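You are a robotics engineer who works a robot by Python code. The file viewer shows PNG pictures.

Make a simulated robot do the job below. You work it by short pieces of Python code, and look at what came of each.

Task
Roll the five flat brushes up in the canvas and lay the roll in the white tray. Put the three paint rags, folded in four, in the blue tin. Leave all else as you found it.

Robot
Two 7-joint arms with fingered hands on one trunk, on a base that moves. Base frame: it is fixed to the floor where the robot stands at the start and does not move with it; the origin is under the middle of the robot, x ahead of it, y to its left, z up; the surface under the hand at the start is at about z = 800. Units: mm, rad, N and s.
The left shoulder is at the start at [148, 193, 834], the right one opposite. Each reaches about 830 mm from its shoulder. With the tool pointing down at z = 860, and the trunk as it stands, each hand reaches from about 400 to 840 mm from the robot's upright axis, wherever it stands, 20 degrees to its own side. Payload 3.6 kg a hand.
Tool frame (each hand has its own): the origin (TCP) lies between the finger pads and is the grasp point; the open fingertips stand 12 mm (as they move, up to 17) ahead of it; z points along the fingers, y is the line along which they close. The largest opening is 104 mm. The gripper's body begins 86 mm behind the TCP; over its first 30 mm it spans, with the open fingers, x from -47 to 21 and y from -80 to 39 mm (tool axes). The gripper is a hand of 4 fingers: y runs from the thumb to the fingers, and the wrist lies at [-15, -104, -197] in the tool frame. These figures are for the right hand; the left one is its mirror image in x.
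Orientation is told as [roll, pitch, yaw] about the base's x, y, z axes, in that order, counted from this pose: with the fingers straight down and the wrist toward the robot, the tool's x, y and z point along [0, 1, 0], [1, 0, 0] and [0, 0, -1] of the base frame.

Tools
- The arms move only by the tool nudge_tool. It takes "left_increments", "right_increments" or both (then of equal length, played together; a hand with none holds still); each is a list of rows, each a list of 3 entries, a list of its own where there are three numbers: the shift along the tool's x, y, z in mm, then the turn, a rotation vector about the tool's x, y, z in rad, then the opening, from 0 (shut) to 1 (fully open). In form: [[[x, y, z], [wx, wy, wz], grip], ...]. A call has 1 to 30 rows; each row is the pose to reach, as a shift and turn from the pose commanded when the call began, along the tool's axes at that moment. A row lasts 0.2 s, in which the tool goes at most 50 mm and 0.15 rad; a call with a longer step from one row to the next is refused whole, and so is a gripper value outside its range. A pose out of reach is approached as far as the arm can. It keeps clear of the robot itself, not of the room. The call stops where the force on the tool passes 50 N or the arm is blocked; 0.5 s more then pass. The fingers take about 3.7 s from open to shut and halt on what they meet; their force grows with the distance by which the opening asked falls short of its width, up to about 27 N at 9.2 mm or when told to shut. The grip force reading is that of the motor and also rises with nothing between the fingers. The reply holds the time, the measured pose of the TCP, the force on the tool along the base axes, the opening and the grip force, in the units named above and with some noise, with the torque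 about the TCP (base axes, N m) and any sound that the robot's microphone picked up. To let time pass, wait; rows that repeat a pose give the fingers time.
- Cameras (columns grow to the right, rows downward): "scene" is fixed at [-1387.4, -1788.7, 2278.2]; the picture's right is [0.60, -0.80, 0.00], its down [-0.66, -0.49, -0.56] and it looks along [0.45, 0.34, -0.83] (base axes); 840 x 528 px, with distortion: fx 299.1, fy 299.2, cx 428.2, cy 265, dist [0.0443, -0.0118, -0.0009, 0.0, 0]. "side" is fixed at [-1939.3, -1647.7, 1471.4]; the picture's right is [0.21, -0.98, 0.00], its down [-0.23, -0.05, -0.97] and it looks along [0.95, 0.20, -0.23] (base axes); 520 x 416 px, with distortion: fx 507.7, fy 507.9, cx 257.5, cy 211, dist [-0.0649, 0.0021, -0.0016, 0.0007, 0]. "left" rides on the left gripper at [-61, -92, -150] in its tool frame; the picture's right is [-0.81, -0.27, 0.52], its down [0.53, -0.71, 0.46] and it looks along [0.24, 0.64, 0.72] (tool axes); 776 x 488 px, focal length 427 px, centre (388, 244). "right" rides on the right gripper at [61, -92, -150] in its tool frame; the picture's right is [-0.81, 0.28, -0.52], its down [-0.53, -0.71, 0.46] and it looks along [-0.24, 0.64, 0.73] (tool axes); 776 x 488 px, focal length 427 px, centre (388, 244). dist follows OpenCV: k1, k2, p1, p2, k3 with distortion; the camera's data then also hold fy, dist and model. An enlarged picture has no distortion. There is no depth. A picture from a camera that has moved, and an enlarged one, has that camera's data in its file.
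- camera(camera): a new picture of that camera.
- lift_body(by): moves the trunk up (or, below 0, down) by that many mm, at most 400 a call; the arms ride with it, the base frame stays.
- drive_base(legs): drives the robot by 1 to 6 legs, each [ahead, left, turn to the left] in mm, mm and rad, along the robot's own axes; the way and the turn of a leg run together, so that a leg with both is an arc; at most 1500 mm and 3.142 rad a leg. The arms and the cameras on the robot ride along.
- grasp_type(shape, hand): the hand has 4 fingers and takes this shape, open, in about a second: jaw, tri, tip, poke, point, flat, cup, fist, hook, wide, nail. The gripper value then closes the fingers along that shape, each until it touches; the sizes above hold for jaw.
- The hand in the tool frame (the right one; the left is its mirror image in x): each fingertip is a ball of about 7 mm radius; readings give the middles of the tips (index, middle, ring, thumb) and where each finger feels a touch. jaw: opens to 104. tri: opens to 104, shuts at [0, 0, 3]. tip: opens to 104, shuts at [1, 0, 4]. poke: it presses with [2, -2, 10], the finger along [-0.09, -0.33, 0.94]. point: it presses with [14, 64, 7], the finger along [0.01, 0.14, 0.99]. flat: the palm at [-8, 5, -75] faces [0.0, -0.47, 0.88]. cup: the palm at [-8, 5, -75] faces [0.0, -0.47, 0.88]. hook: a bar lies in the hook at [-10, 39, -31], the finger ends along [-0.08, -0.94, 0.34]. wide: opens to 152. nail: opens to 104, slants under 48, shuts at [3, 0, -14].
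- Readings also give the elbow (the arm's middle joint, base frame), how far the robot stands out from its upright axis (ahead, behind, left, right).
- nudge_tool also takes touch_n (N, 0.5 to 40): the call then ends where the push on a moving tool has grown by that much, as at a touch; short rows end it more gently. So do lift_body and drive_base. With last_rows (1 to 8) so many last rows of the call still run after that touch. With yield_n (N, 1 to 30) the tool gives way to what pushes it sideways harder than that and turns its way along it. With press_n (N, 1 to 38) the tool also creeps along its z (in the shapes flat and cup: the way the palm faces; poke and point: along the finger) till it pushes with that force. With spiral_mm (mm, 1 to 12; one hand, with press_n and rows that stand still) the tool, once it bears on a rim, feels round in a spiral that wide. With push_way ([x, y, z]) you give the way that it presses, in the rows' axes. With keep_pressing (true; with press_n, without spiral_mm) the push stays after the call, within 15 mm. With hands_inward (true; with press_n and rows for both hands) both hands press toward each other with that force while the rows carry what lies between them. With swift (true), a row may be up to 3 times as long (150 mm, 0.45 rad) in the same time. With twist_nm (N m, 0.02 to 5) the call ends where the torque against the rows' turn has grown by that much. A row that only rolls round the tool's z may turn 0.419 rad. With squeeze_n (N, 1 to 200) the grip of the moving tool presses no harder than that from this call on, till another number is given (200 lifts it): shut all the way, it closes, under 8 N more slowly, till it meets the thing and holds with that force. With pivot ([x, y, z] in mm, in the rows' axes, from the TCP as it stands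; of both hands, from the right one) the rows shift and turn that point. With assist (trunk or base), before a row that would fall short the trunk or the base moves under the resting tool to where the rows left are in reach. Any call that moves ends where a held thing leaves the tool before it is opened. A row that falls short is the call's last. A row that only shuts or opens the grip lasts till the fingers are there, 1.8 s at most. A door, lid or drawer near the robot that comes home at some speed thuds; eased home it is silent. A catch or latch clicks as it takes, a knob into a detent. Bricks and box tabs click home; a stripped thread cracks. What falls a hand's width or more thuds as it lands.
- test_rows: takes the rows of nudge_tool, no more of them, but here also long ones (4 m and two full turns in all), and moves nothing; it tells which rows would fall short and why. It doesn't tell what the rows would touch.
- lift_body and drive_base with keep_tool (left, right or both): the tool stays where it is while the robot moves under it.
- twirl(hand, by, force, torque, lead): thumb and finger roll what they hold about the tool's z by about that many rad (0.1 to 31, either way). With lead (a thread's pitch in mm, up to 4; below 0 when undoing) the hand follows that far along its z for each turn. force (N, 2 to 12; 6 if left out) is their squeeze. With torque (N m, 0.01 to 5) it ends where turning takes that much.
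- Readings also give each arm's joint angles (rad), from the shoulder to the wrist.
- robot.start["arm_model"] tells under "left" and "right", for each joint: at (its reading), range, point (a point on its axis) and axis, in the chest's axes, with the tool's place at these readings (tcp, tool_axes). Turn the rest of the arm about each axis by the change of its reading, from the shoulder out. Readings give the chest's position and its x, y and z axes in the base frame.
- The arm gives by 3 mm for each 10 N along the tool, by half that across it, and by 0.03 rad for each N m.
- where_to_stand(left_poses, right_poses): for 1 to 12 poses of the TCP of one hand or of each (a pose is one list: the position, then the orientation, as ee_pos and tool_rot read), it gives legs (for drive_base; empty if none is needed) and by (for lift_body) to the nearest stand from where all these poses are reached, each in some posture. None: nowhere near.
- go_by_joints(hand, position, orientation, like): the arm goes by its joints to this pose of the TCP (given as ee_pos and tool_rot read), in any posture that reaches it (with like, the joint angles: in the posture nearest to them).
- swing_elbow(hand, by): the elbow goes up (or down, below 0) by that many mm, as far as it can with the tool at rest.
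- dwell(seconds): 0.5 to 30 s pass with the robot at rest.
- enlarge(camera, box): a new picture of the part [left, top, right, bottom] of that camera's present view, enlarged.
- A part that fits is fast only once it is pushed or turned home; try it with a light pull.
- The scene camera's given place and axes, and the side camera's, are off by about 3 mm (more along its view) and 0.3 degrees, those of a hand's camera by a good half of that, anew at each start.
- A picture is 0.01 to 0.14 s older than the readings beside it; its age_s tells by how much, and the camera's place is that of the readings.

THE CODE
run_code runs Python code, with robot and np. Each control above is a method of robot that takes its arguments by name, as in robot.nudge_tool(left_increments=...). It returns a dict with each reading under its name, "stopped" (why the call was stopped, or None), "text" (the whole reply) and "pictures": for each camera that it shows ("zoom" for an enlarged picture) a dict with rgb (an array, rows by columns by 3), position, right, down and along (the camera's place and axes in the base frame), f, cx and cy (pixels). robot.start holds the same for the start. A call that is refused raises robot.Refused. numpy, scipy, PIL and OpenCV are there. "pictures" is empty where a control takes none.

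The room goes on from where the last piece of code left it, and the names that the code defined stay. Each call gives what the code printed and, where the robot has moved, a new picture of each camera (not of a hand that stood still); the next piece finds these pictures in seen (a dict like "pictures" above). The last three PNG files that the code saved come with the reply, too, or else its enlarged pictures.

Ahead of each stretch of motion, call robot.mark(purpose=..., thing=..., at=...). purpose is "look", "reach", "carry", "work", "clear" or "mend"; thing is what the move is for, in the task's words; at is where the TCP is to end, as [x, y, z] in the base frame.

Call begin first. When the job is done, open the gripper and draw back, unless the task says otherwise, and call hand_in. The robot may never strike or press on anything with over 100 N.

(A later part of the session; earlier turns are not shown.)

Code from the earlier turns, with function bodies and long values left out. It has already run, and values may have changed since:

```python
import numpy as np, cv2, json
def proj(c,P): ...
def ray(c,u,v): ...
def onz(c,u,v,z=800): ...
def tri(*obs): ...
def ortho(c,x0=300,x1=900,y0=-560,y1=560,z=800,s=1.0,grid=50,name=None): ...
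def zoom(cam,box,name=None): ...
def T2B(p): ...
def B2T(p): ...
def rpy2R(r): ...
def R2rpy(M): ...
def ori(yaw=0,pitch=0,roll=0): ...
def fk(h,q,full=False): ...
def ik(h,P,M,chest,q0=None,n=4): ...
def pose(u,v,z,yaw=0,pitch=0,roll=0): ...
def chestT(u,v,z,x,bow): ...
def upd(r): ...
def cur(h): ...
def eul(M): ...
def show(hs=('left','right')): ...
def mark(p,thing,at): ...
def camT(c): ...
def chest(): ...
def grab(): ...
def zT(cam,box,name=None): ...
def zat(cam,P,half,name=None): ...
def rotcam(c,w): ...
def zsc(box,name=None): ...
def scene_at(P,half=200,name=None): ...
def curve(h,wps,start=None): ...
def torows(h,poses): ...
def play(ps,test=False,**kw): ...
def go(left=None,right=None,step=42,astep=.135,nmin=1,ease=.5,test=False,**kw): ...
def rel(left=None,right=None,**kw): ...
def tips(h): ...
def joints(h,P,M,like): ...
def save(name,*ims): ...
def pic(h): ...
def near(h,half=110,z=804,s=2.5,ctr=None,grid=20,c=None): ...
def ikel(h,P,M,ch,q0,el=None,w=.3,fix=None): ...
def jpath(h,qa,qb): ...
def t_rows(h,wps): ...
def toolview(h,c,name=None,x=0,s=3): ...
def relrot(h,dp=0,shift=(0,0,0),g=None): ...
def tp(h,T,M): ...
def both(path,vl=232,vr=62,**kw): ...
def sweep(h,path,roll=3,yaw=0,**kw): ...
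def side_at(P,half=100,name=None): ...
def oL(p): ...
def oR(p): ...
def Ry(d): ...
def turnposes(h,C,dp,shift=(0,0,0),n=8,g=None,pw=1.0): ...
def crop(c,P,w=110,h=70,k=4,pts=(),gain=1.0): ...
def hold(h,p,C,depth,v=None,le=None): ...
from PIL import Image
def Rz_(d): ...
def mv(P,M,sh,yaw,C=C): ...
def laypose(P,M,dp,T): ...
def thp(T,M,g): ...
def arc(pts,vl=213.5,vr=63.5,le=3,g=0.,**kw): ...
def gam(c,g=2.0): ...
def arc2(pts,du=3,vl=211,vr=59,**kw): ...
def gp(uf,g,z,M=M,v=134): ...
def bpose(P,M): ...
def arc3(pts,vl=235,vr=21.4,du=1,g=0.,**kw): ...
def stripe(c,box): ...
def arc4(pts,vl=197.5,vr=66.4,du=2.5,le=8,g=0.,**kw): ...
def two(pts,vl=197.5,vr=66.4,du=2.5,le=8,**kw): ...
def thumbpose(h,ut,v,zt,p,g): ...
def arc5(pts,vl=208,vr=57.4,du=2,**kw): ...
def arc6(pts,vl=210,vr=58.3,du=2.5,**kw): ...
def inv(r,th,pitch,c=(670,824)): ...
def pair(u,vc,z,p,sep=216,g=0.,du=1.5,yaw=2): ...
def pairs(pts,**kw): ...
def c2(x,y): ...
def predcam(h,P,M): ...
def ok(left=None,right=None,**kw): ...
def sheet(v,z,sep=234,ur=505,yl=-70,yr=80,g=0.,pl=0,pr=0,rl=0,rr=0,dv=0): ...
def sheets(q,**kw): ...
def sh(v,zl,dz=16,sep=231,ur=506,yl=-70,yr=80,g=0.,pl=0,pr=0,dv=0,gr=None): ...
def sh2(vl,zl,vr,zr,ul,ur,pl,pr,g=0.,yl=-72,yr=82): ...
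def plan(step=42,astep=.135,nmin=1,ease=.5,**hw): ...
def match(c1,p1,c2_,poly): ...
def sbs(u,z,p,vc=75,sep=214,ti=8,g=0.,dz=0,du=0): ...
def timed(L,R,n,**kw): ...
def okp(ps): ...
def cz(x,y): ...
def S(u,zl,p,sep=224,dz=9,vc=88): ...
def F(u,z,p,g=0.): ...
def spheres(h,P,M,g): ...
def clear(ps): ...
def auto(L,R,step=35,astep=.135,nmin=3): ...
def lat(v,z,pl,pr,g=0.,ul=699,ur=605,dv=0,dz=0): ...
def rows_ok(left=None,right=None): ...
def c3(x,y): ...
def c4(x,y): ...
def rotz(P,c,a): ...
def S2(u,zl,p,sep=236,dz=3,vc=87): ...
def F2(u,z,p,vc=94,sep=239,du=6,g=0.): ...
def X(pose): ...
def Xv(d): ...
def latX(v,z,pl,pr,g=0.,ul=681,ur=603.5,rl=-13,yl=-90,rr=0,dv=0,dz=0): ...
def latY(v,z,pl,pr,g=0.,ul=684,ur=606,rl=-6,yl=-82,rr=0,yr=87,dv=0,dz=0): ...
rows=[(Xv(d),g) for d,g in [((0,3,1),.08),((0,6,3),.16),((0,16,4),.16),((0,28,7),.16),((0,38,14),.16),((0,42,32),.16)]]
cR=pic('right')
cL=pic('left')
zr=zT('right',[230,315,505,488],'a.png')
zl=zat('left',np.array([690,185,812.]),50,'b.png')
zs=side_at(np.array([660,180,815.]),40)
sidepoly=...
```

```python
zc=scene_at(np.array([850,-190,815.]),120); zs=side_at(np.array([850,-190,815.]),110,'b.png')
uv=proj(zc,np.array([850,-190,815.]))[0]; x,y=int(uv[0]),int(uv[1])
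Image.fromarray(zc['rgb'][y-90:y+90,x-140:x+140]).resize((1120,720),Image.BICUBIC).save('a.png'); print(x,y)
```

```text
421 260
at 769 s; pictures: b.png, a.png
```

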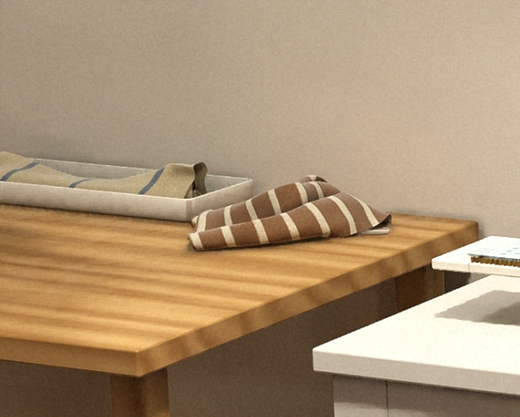

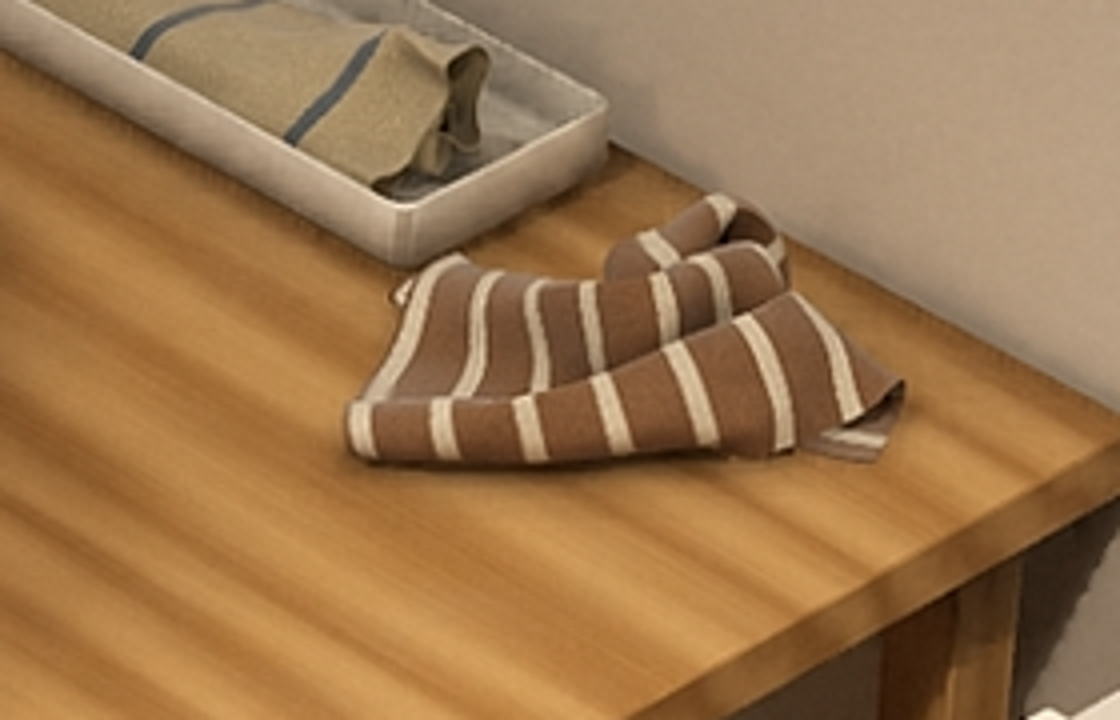

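```python
Ms=ori(-99,22,0); G=.43
def tcp_from_index(Pi,M,g,h='left'):
    return np.array(Pi,float)-M@np.array([-6 if h=='left' else 6,g*52+7,3.5])
s0=tcp_from_index((644,152,816),Ms,G); s1=tcp_from_index((656,228,815),Ms,G); print(s0,s1)
L=[((709,214,862),ori(-89,-17,-6),.2),((706,208,874),ori(-91,-10,-4),.3),((685,195,876),ori(-95,6,-1),.4),(s0+[3,0,28],ori(-99,19,0),G),(s0,Ms,G)]
R=[((605,150,895),ori(84,-2,0),.2),((610,20,925),ori(58,-28,0),.2),((650,-90,945),ori(24,-20,0),.25),((740,-135,932),ori(10,-10,0),.25),((790,-135,905),ori(10,-8,0),.25)]
ps=auto(L,R,step=38); print(len(ps['left']),okp(ps),clear(ps))
```

```text
[654.  176.7 830.2] [666.  252.7 829.2]
34 True [ 17.  22.  28.  36.  43.  47.  48.  48.  52.  60.  76.  97. 120. 139. 152. 164. 175. 186. 196. 203. 207. 213. 218. 225. 219. 214. 212. 210. 208. 207. 205.
 205. 205. 205.]
at 769 s; pictures: scene, side
```

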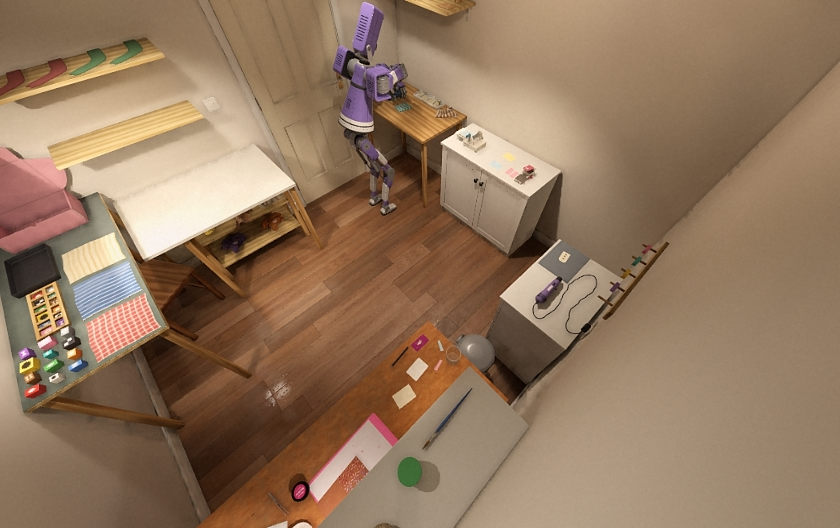

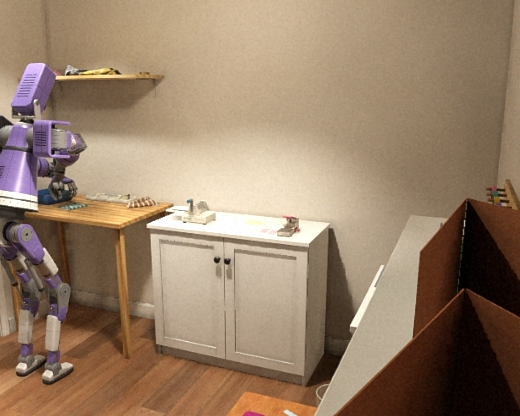

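```python
mark('reach','teal paint rag',s0); play(ps)
show(); print(tips('left'))
zl=zat('left',np.array([650,170,812.]),70,'a.png'); zs=side_at(np.array([660,180,815.]),40)
Image.fromarray(zs['rgb'][120:290,150:390]).resize((1080,765),Image.BICUBIC).save('c.png')
```

```text
left P [654.  177.4 830. ] ypr [-99.2  22.3   0.1] F [ 0.3 -0.  -0.1] w 44.7 ff 0.0 elb [ 449.   375.5 1098. ] q [1.27, 0.65, -1.23, 1.48, 1.3, -1.31, -1.01]
right P [ 790.4 -134.5  905.3] ypr [ 9.7 -8.2  0.1] F [ 0.4 -0.3  0. ] w 24.9 ff 0.1 elb [ 496.5 -348.8 1244. ] q [1.96, 0.65, -2.18, 1.6, 0.58, -0.62, 1.51]
left joints allow a turn about the tool's z of: [2.269, -3.665] | right joints allow a turn about the tool's z of: [2.269, -0.524]
[[643.6 152.7 815.2]
 [660.9 149.3 814.9]
 [677.  145.1 818.8]
 [658.9 205.9 838.1]]
at 776 s; pictures: scene, right, left, side, a.png, c.png
```

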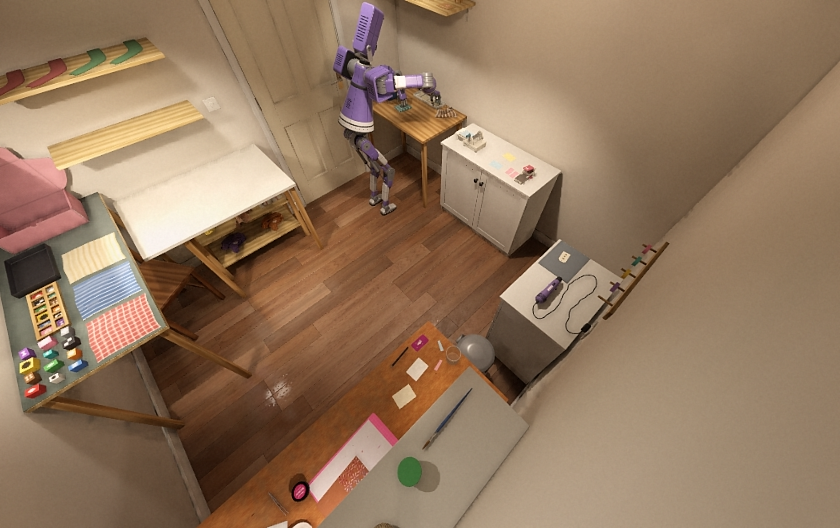

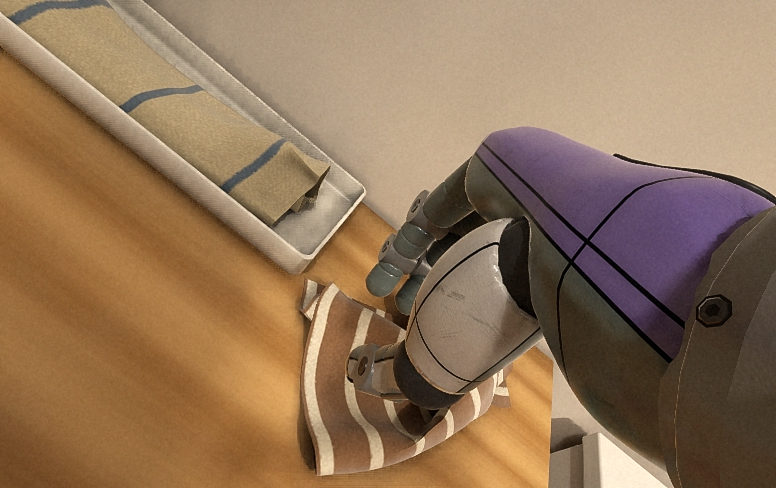

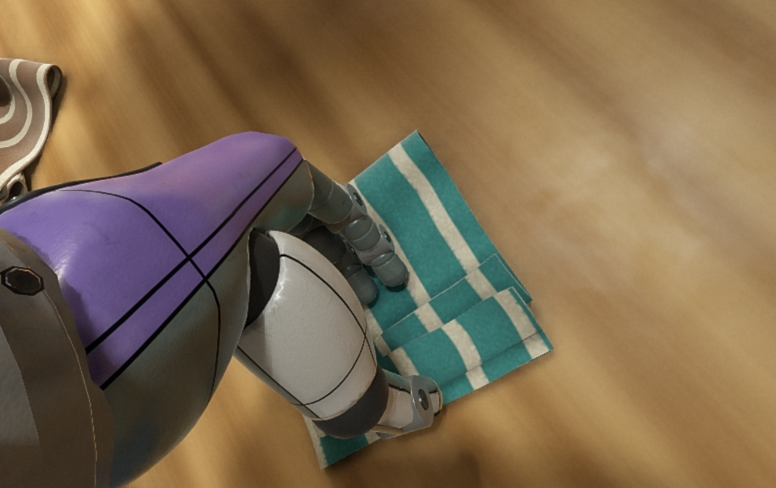

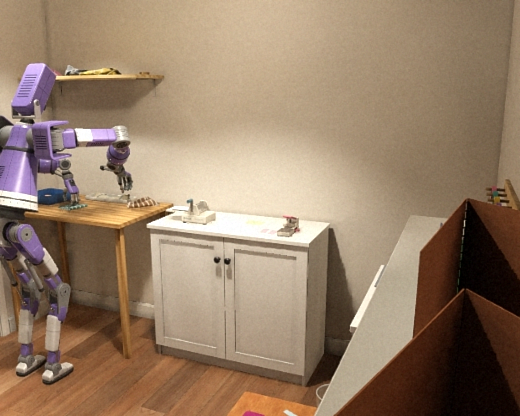

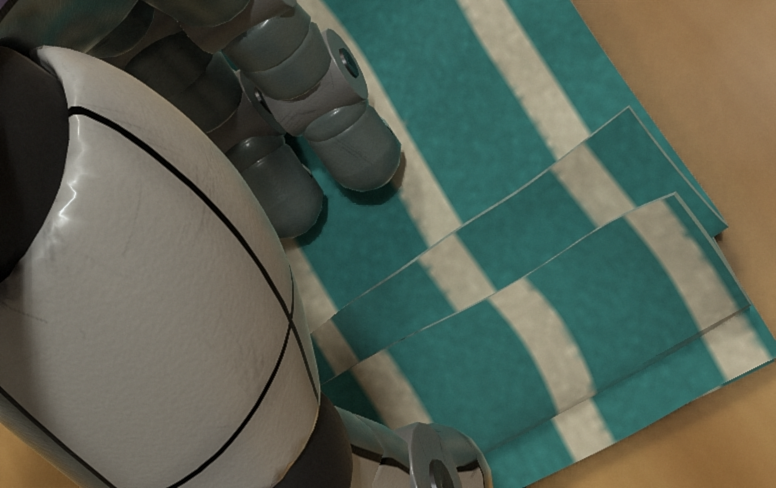

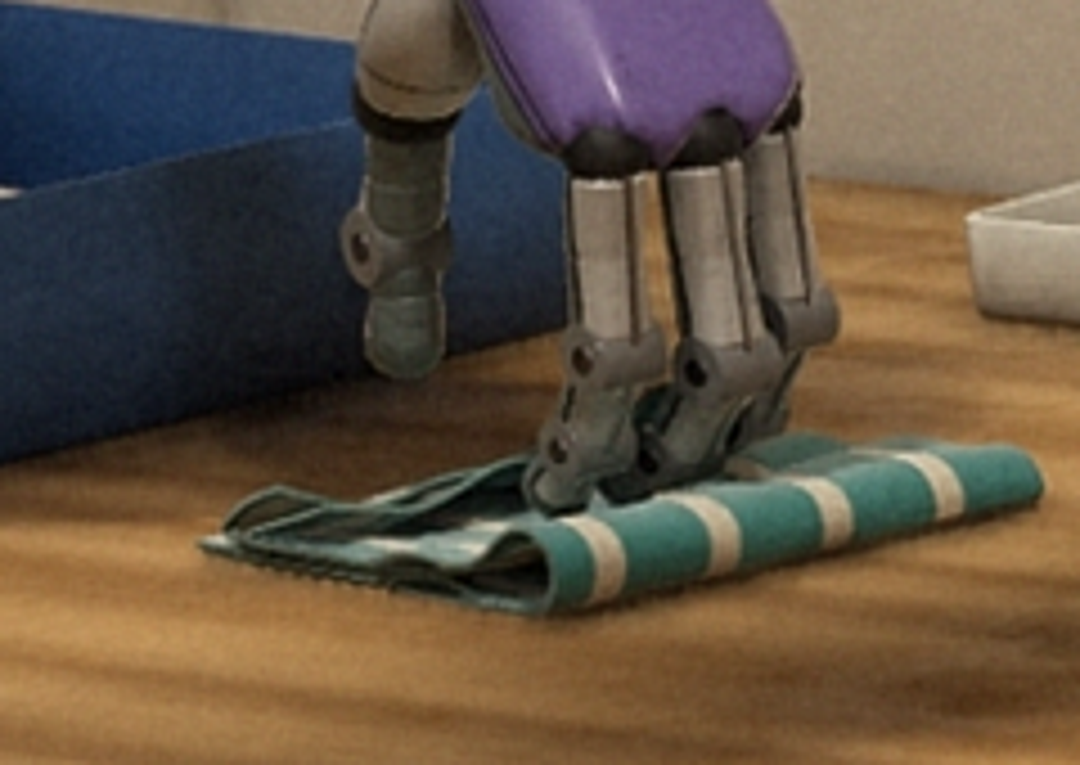

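```python
d=np.array([.16,.987,0])
rows=[(d*s+[0,0,dz],G) for s,dz in [(5,-1.5),(14,-2),(24,-2),(34,-1.5),(44,-.5),(54,0),(63,0),(70,0),(73,1)]]
mark('work','teal paint rag',cur('left')[0]+rows[-1][0]); rel(left=rows)
show(['left']); print(tips('left'))
zl=zat('left',np.array([655,205,812.]),75,'a.png'); zs=side_at(np.array([660,180,815.]),40)
Image.fromarray(zs['rgb'][120:290,130:390]).resize((1170,765),Image.BICUBIC).save('c.png')
```

```text
left P [665.2 248.9 831.1] ypr [-99.2  22.3   0.1] F [ 0.6 -0.2 -0.1] w 44.7 ff 0.0 elb [ 433.8  403.2 1113. ] q [1.28, 0.76, -1.21, 1.4, 1.39, -1.3, -1.2]
left joints allow a turn about the tool's z of: [2.094, -4.887]
[[654.7 224.2 816.3]
 [672.1 220.9 816. ]
 [688.1 216.7 819.9]
 [670.1 277.5 839.2]]
at 779 s; pictures: scene, left, side, a.png, c.png
```

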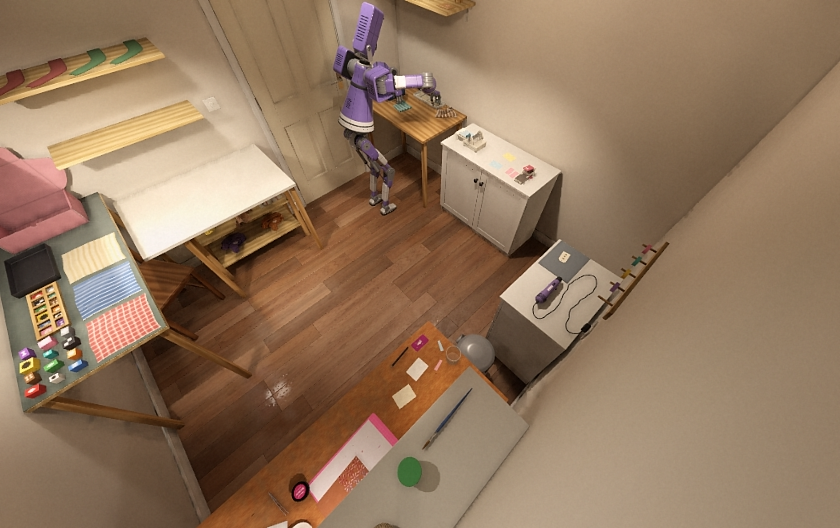

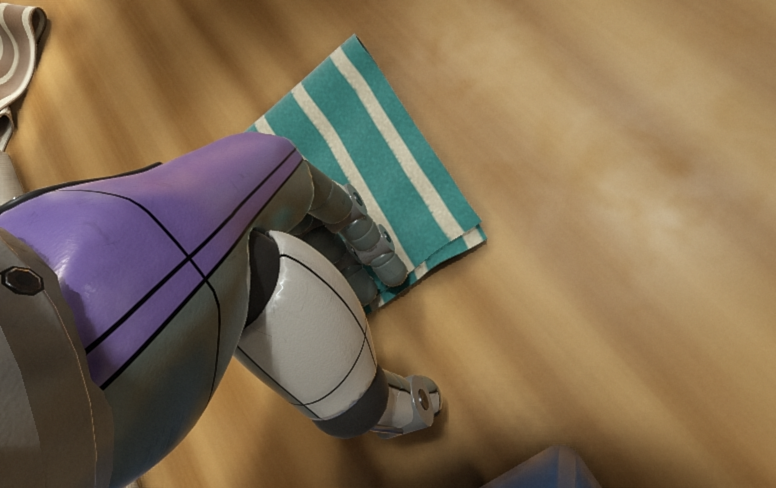

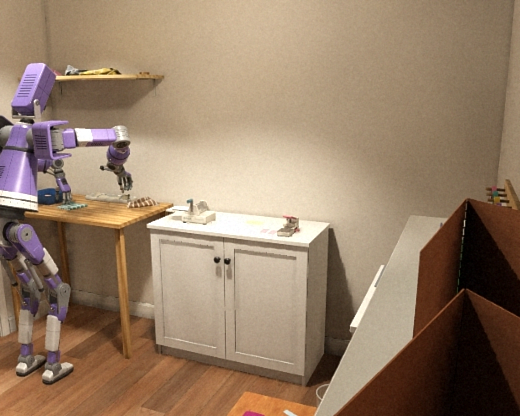

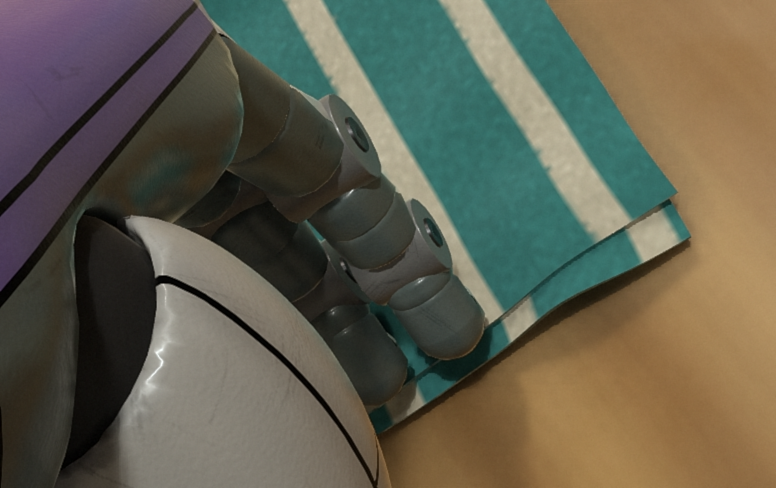

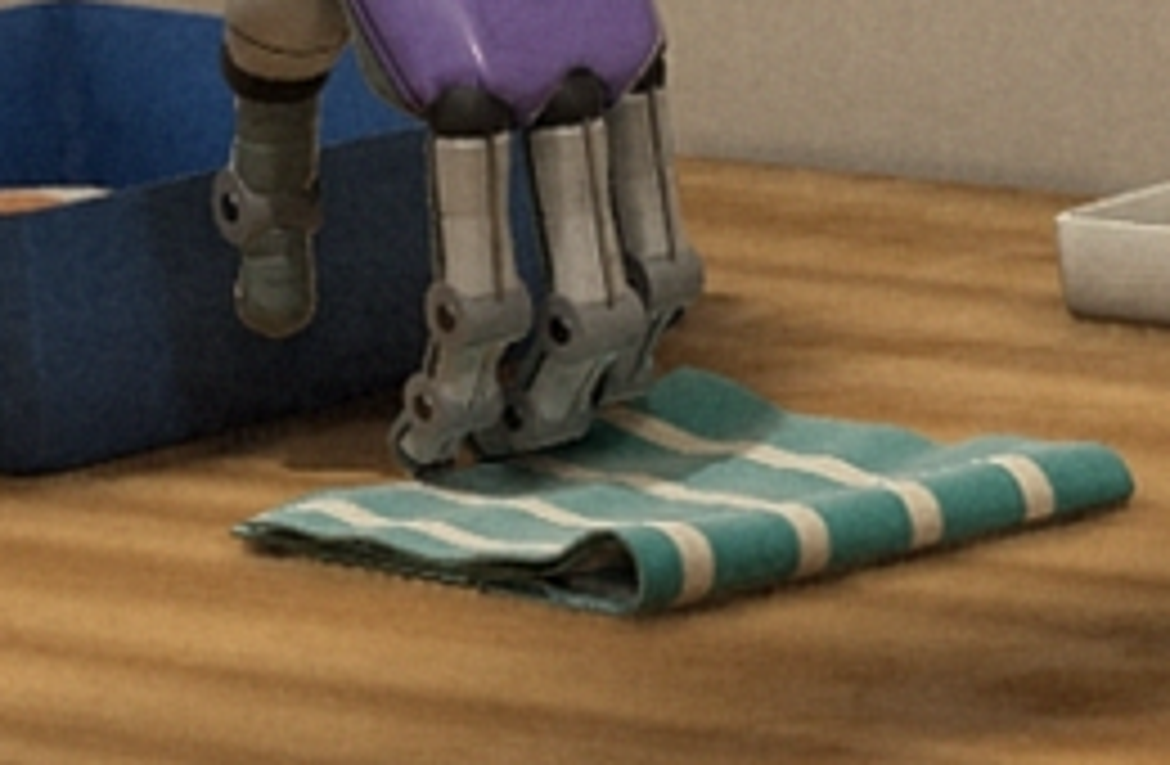

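```python
cL=pic('left'); print([onz(cL,x,y,810).round() for x,y in [(355,35),(298,82),(252,124)]],onz(cL,487,238,804).round())
Mp=ori(-99,5,0); n=np.array([.16,.987,0])
Pp=np.array([654.5,99,817])+n*19+np.array([-.987,.16,0])*2
L=[((664,235,850),ori(-99,18,0),.45),(Pp+n*25+[0,0,33],ori(-99,8,0),.45),(Pp+[0,0,14],Mp,.45)]
if ok(L,None,step=28):
    mark('reach','teal paint rag',Pp); go(L,None,step=28)
show(['left']); print(tips('left'))
cL=pic('left'); save('a.png',ortho(cL,550,790,30,290,z=810,s=2.5))
```

```text
[array([590., 105., 810.]), array([632.,  99., 810.]), array([669.,  95., 810.])] [611. 240. 804.]
left P [656.3 117.9 831.1] ypr [-99.    5.3  -0.1] F [ 0.7 -0.3  0.1] w 46.2 ff 0.1 elb [ 448.6  361.1 1084. ] q [1.22, 0.6, -1.14, 1.38, 1.53, -1.21, -1.17]
left joints allow a turn about the tool's z of: [2.094, -3.491]
[[645.6  89.3 824.7]
 [662.8  85.5 824. ]
 [678.7  83.1 828.2]
 [661.7 148.5 830.8]]
at 781 s; pictures: scene, left, side, a.png
```

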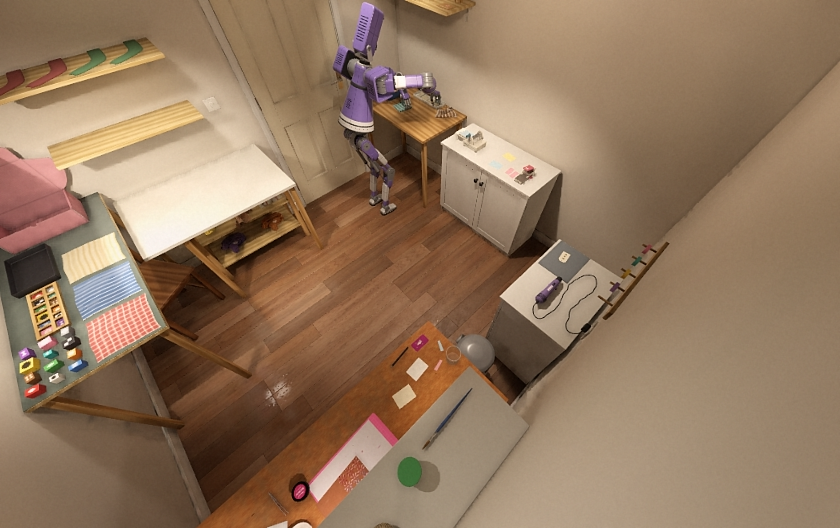

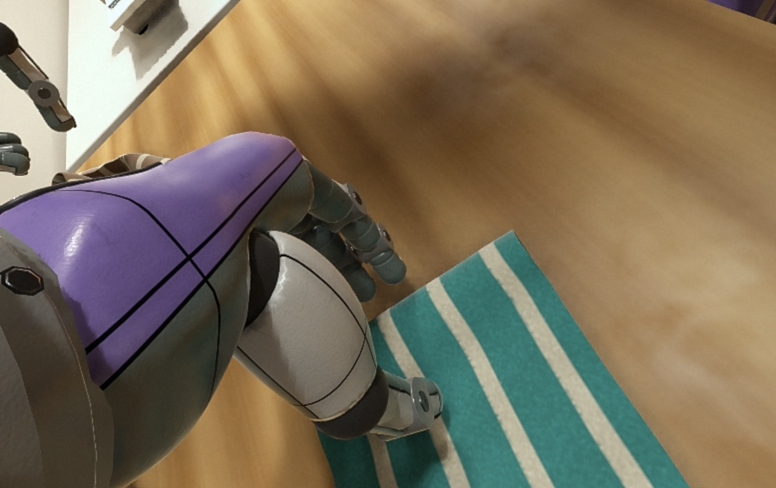

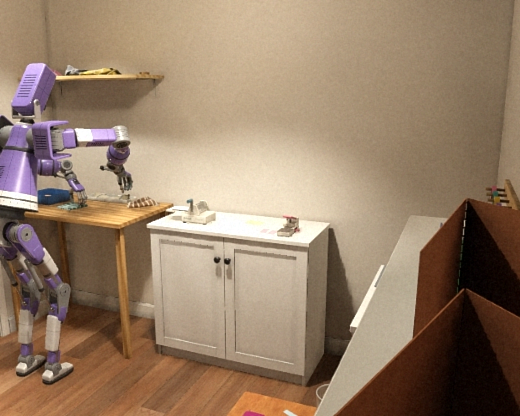

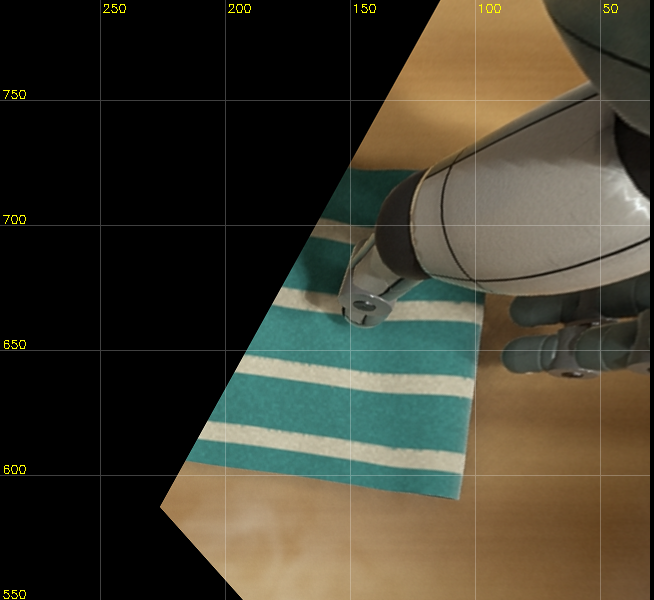

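```python
go([(Pp,Mp,.45)],None,step=8)
rows=[((0,0,0),.45)]*4+[(n*20*k/8,.45*(1-k/8)) for k in range(1,9)]+[(n*20,0)]*3
rel(left=rows,press_n=5,squeeze_n=18)
show(['left']); print(tips('left'))
zl=zat('left',cur('left')[0],75,'a.png'); zs=side_at(np.array([660,150,815.]),40)
Image.fromarray(zs['rgb'][120:290,130:390]).resize((1170,765),Image.BICUBIC).save('c.png')
```

```text
left P [658.4 137.2 812.7] ypr [-99.    4.3   0. ] F [ 0.  -1.9  4.7] w 10.4 ff 18.2 elb [ 442.  364. 1078.] q [1.18, 0.61, -1.12, 1.31, 1.56, -1.2, -1.27]
left_mean force: [0.05, -2.45, 5.71] | left_touch: [[-9.9, 13.8, 11.8], -, -, -] | right_mean force: [0.54, -0.52, 0.02] | left joints allow a turn about the tool's z of: [1.92, -3.665]
[[650.8 126.1 807.9]
 [666.5 125.3 809. ]
 [685.  124.9 812.1]
 [656.3 139.6 814.1]]
at 785 s; pictures: scene, left, side, a.png, c.png
```

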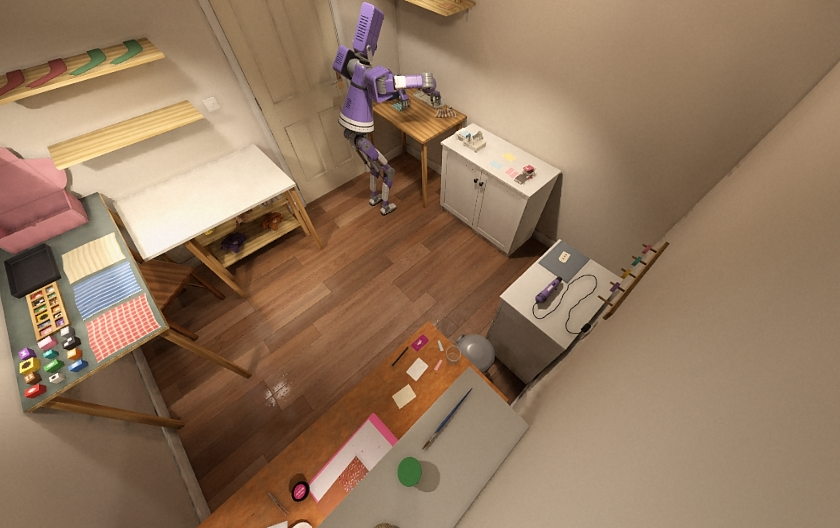

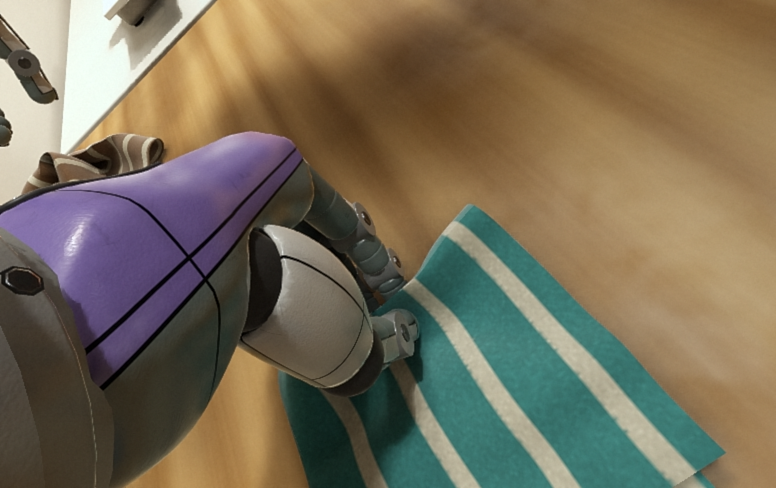

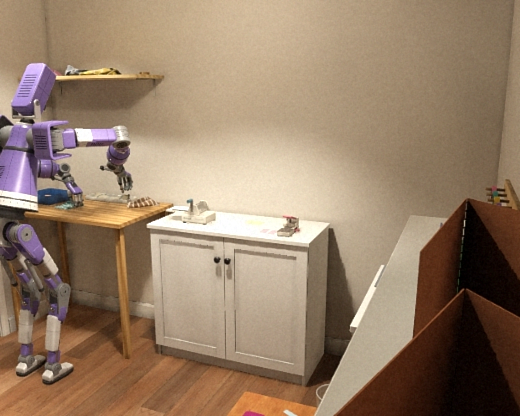

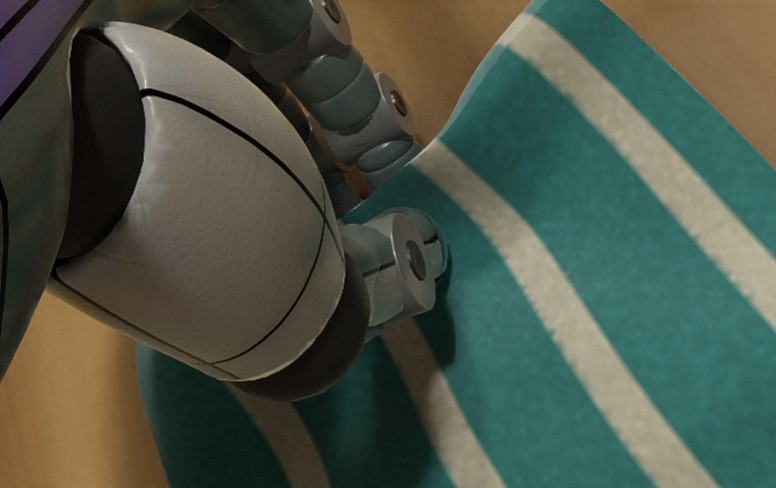

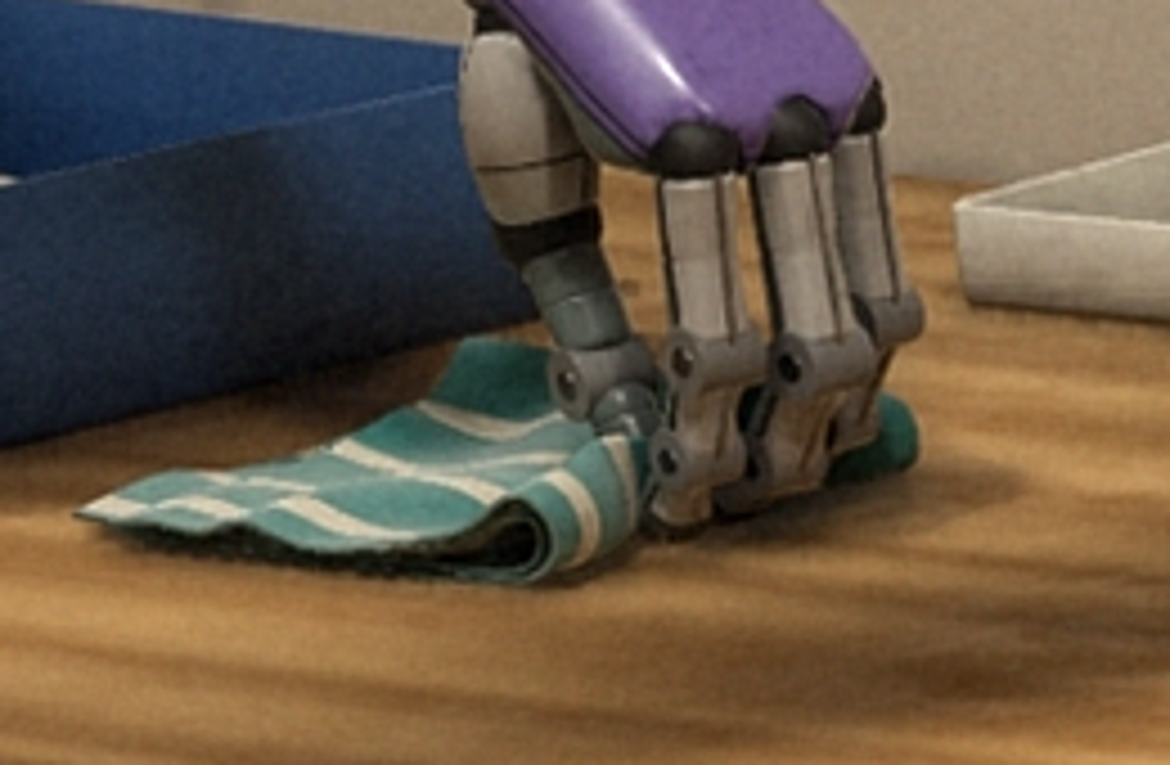

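```python
L=[((659,150,845),ori(-99,5,0),0),((660,187,925),ori(-86,8,0),0),((684,270,988),ori(-42,6,0),0),((710,370,996),ori(-8,5,0),0),((706,405,978),ori(-2,4,0),0)]
if ok(L,None,step=24):
    mark('carry','teal paint rag',L[-1][0]); go(L,None,step=24)
show(['left'])
zs=side_at(np.array([715,405,900.]),130,'b.png'); zc=scene_at(np.array([715,405,900.]),130,'c.png')
cL=pic('left')
```

```text
left P [705.1 405.4 976.9] ypr [-2.   4.   0.2] F [ 0.6 -0.5 -0.1] w 7.3 ff 18.1 elb [ 334.8  494.9 1185. ] q [1.21, 1.25, -0.91, 1.67, 1.16, -1.03, 0.37]
left joints allow a turn about the tool's z of: [1.571, -2.793]
at 791 s; pictures: scene, left, side, b.png, c.png
```

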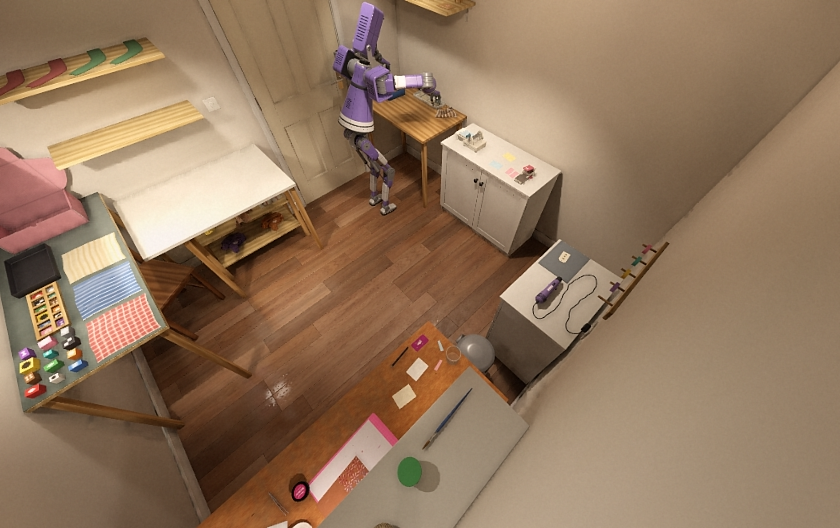

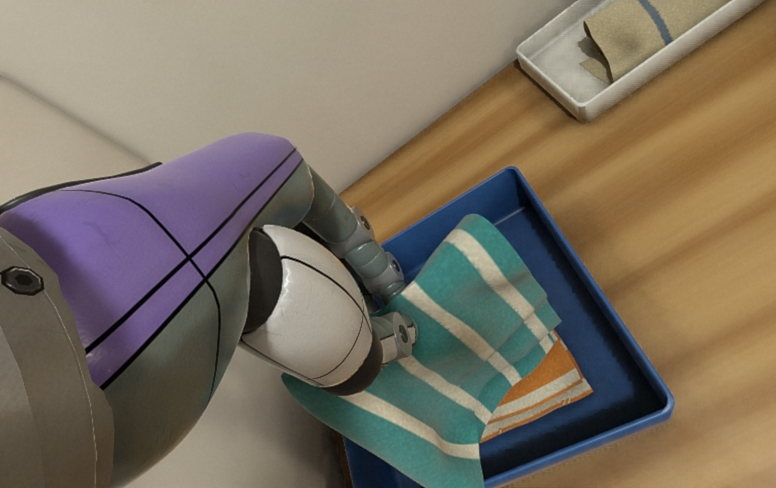

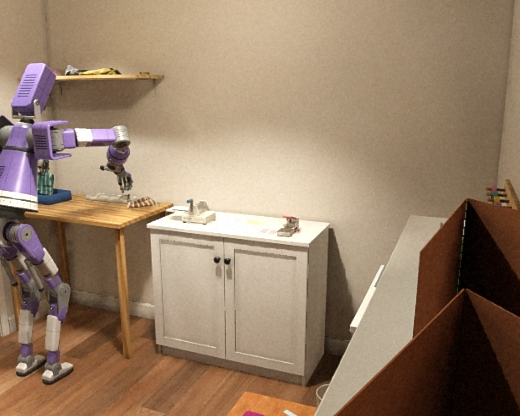

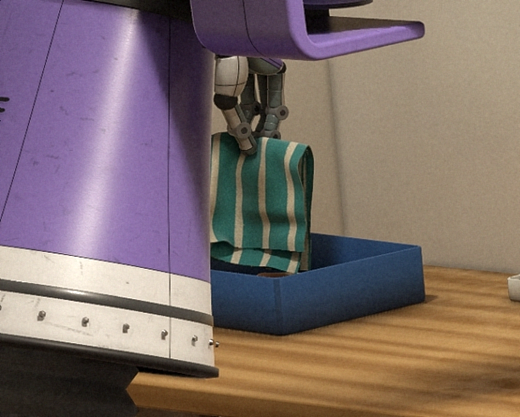

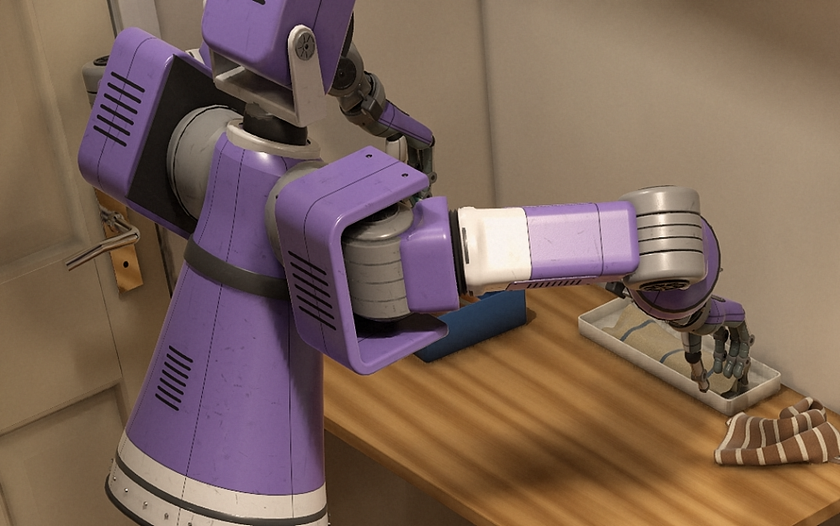

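```python
L=[((699,412,935),ori(-2,3,0),0),((728,412,892),ori(-2,0,0),0),((759,410,856),ori(-2,-3,0),0),((774,409,834),ori(-2,-6,0),0)]
if ok(L,None,step=15):
    mark('carry','teal paint rag',L[-1][0]); go(L,None,step=15,touch_n=None) if False else go(L,None,step=15)
show(['left'])
cL=pic('left'); save('a.png',ortho(cL,620,860,290,540,z=818,s=2.5))
```

```text
left P [774.2 409.5 834.4] ypr [-1.9 -5.8  0. ] F [ 0.1 -0.5  0.7] w 7.4 ff 18.6 elb [ 376.1  446.6 1109. ] q [1.06, 0.95, -0.96, 1.21, 1.01, -0.56, 0.24]
left joints allow a turn about the tool's z of: [0.0, -1.92]
at 795 s; pictures: scene, left, side, a.png
```

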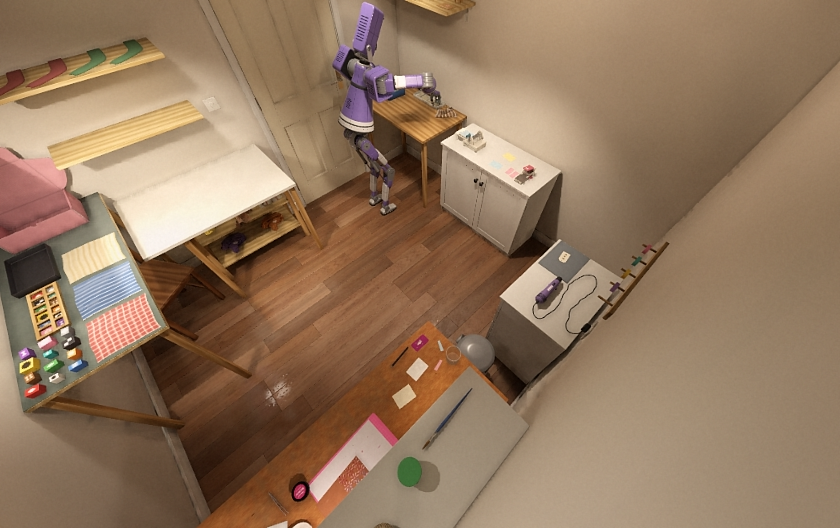

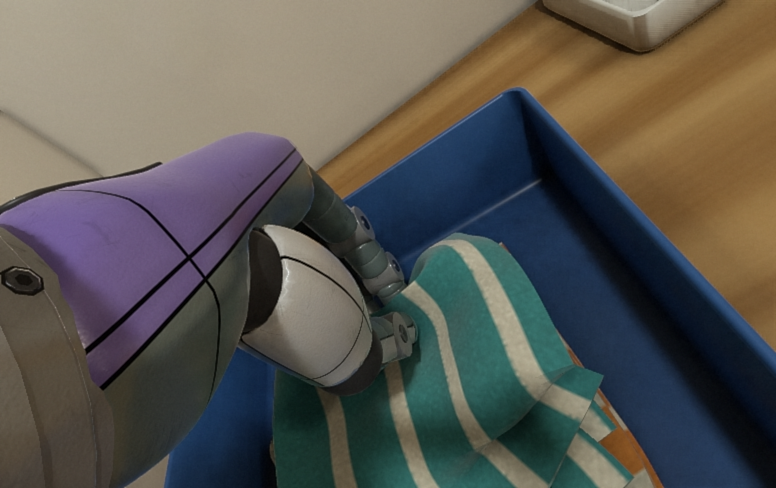

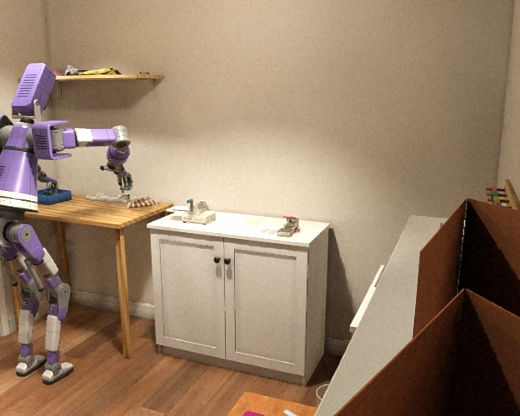

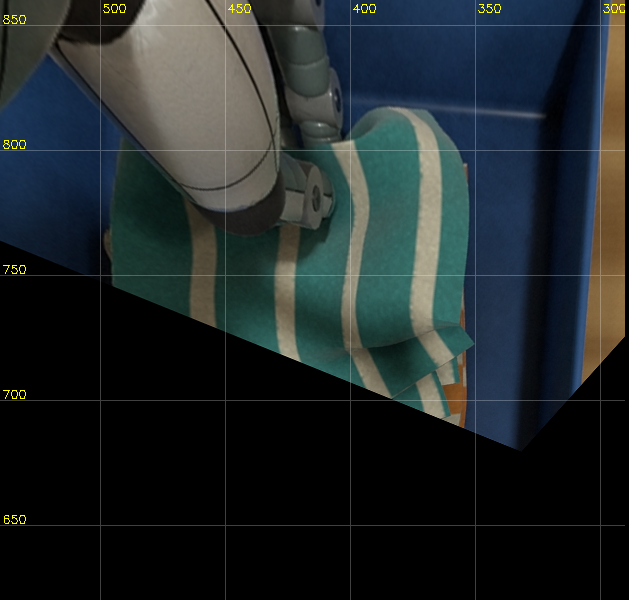

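```python
mark('clear','teal paint rag',(715,400,945))
rel(left=[((1,0,0),.1),((2,0,1),.2),((3,0,5),.24)])
go([((772,408,875),ori(-2,-5,0),.24),((715,400,945),ori(-4,0,0),.24)],None,step=26)
show(['left'])
cL=pic('left'); save('a.png',ortho(cL,620,860,290,540,z=818,s=2.5)); zl=zat('left',np.array([720,410,818.]),110,'b.png')
```

```text
left P [714.3 400.2 944.7] ypr [-4.  -0.1  0.2] F [ 0.5 -0.4  0.4] w 24.4 ff 0.0 elb [ 332.   493.4 1173. ] q [1.13, 1.23, -0.92, 1.66, 1.1, -0.87, 0.37]
left joints allow a turn about the tool's z of: [1.571, -2.793]
at 798 s; pictures: scene, left, side, a.png, b.png
```

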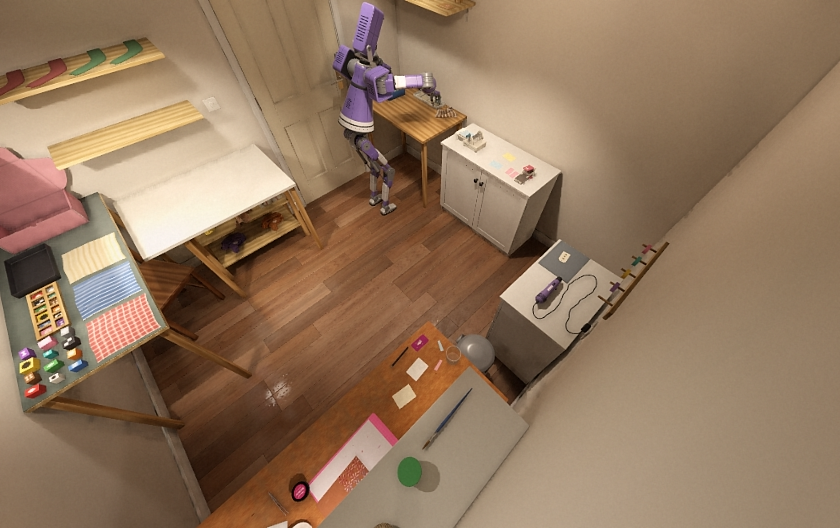

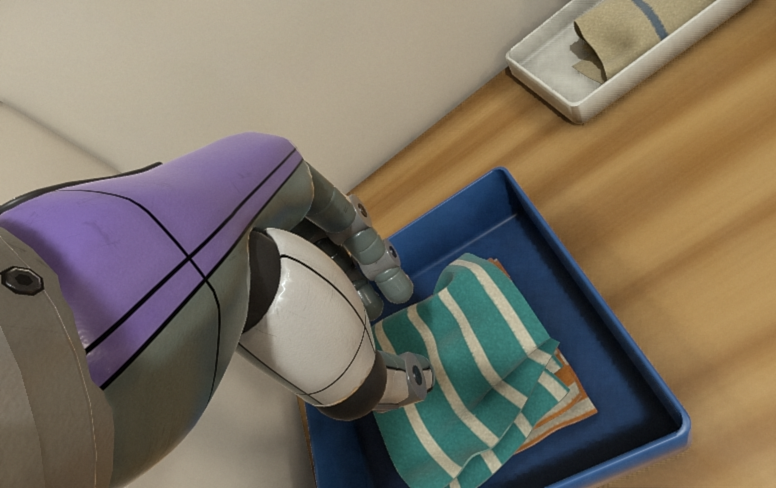

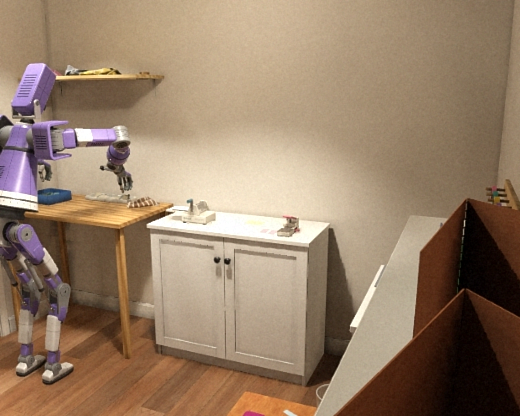

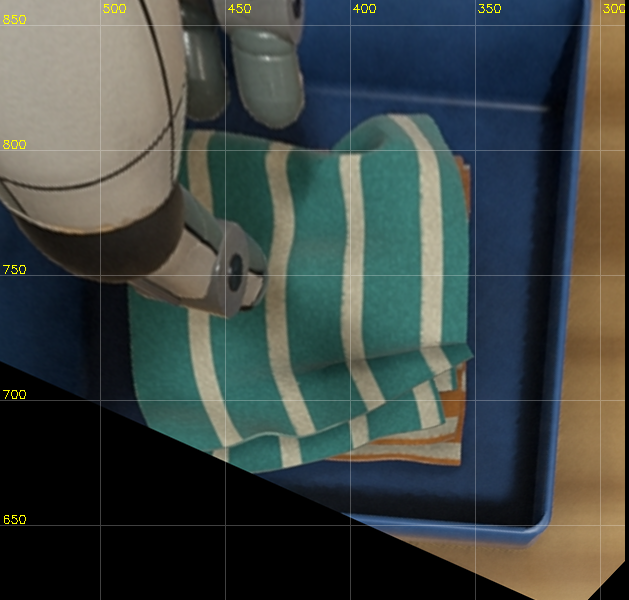

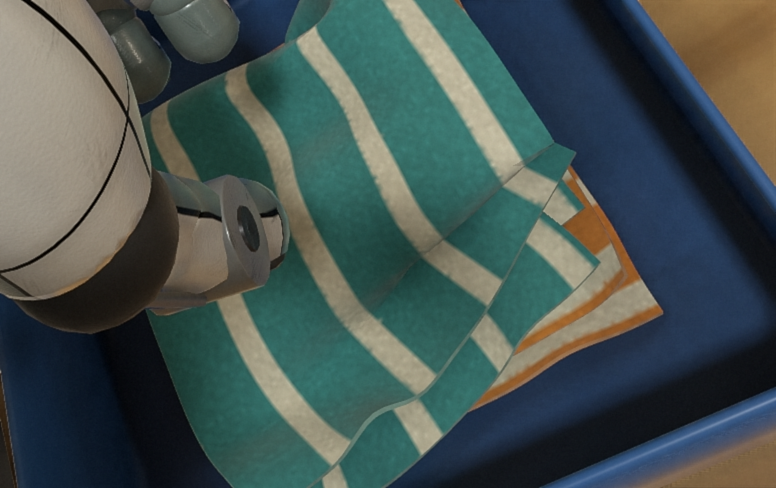

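```python
zl=zT('left',[480,320,620,408],'a.png'); zs=side_at(np.array([715,400,840.]),40)
Image.fromarray(zs['rgb'][120:290,130:390]).resize((1170,765),Image.BICUBIC).save('c.png')
cR=pic('right'); print(proj(cR,np.array([715,380,830.])))
```

```text
(array([-1357.9,  -540.1]), np.float64(113.26335145264419))
at 798 s; pictures: a.png, c.png
```

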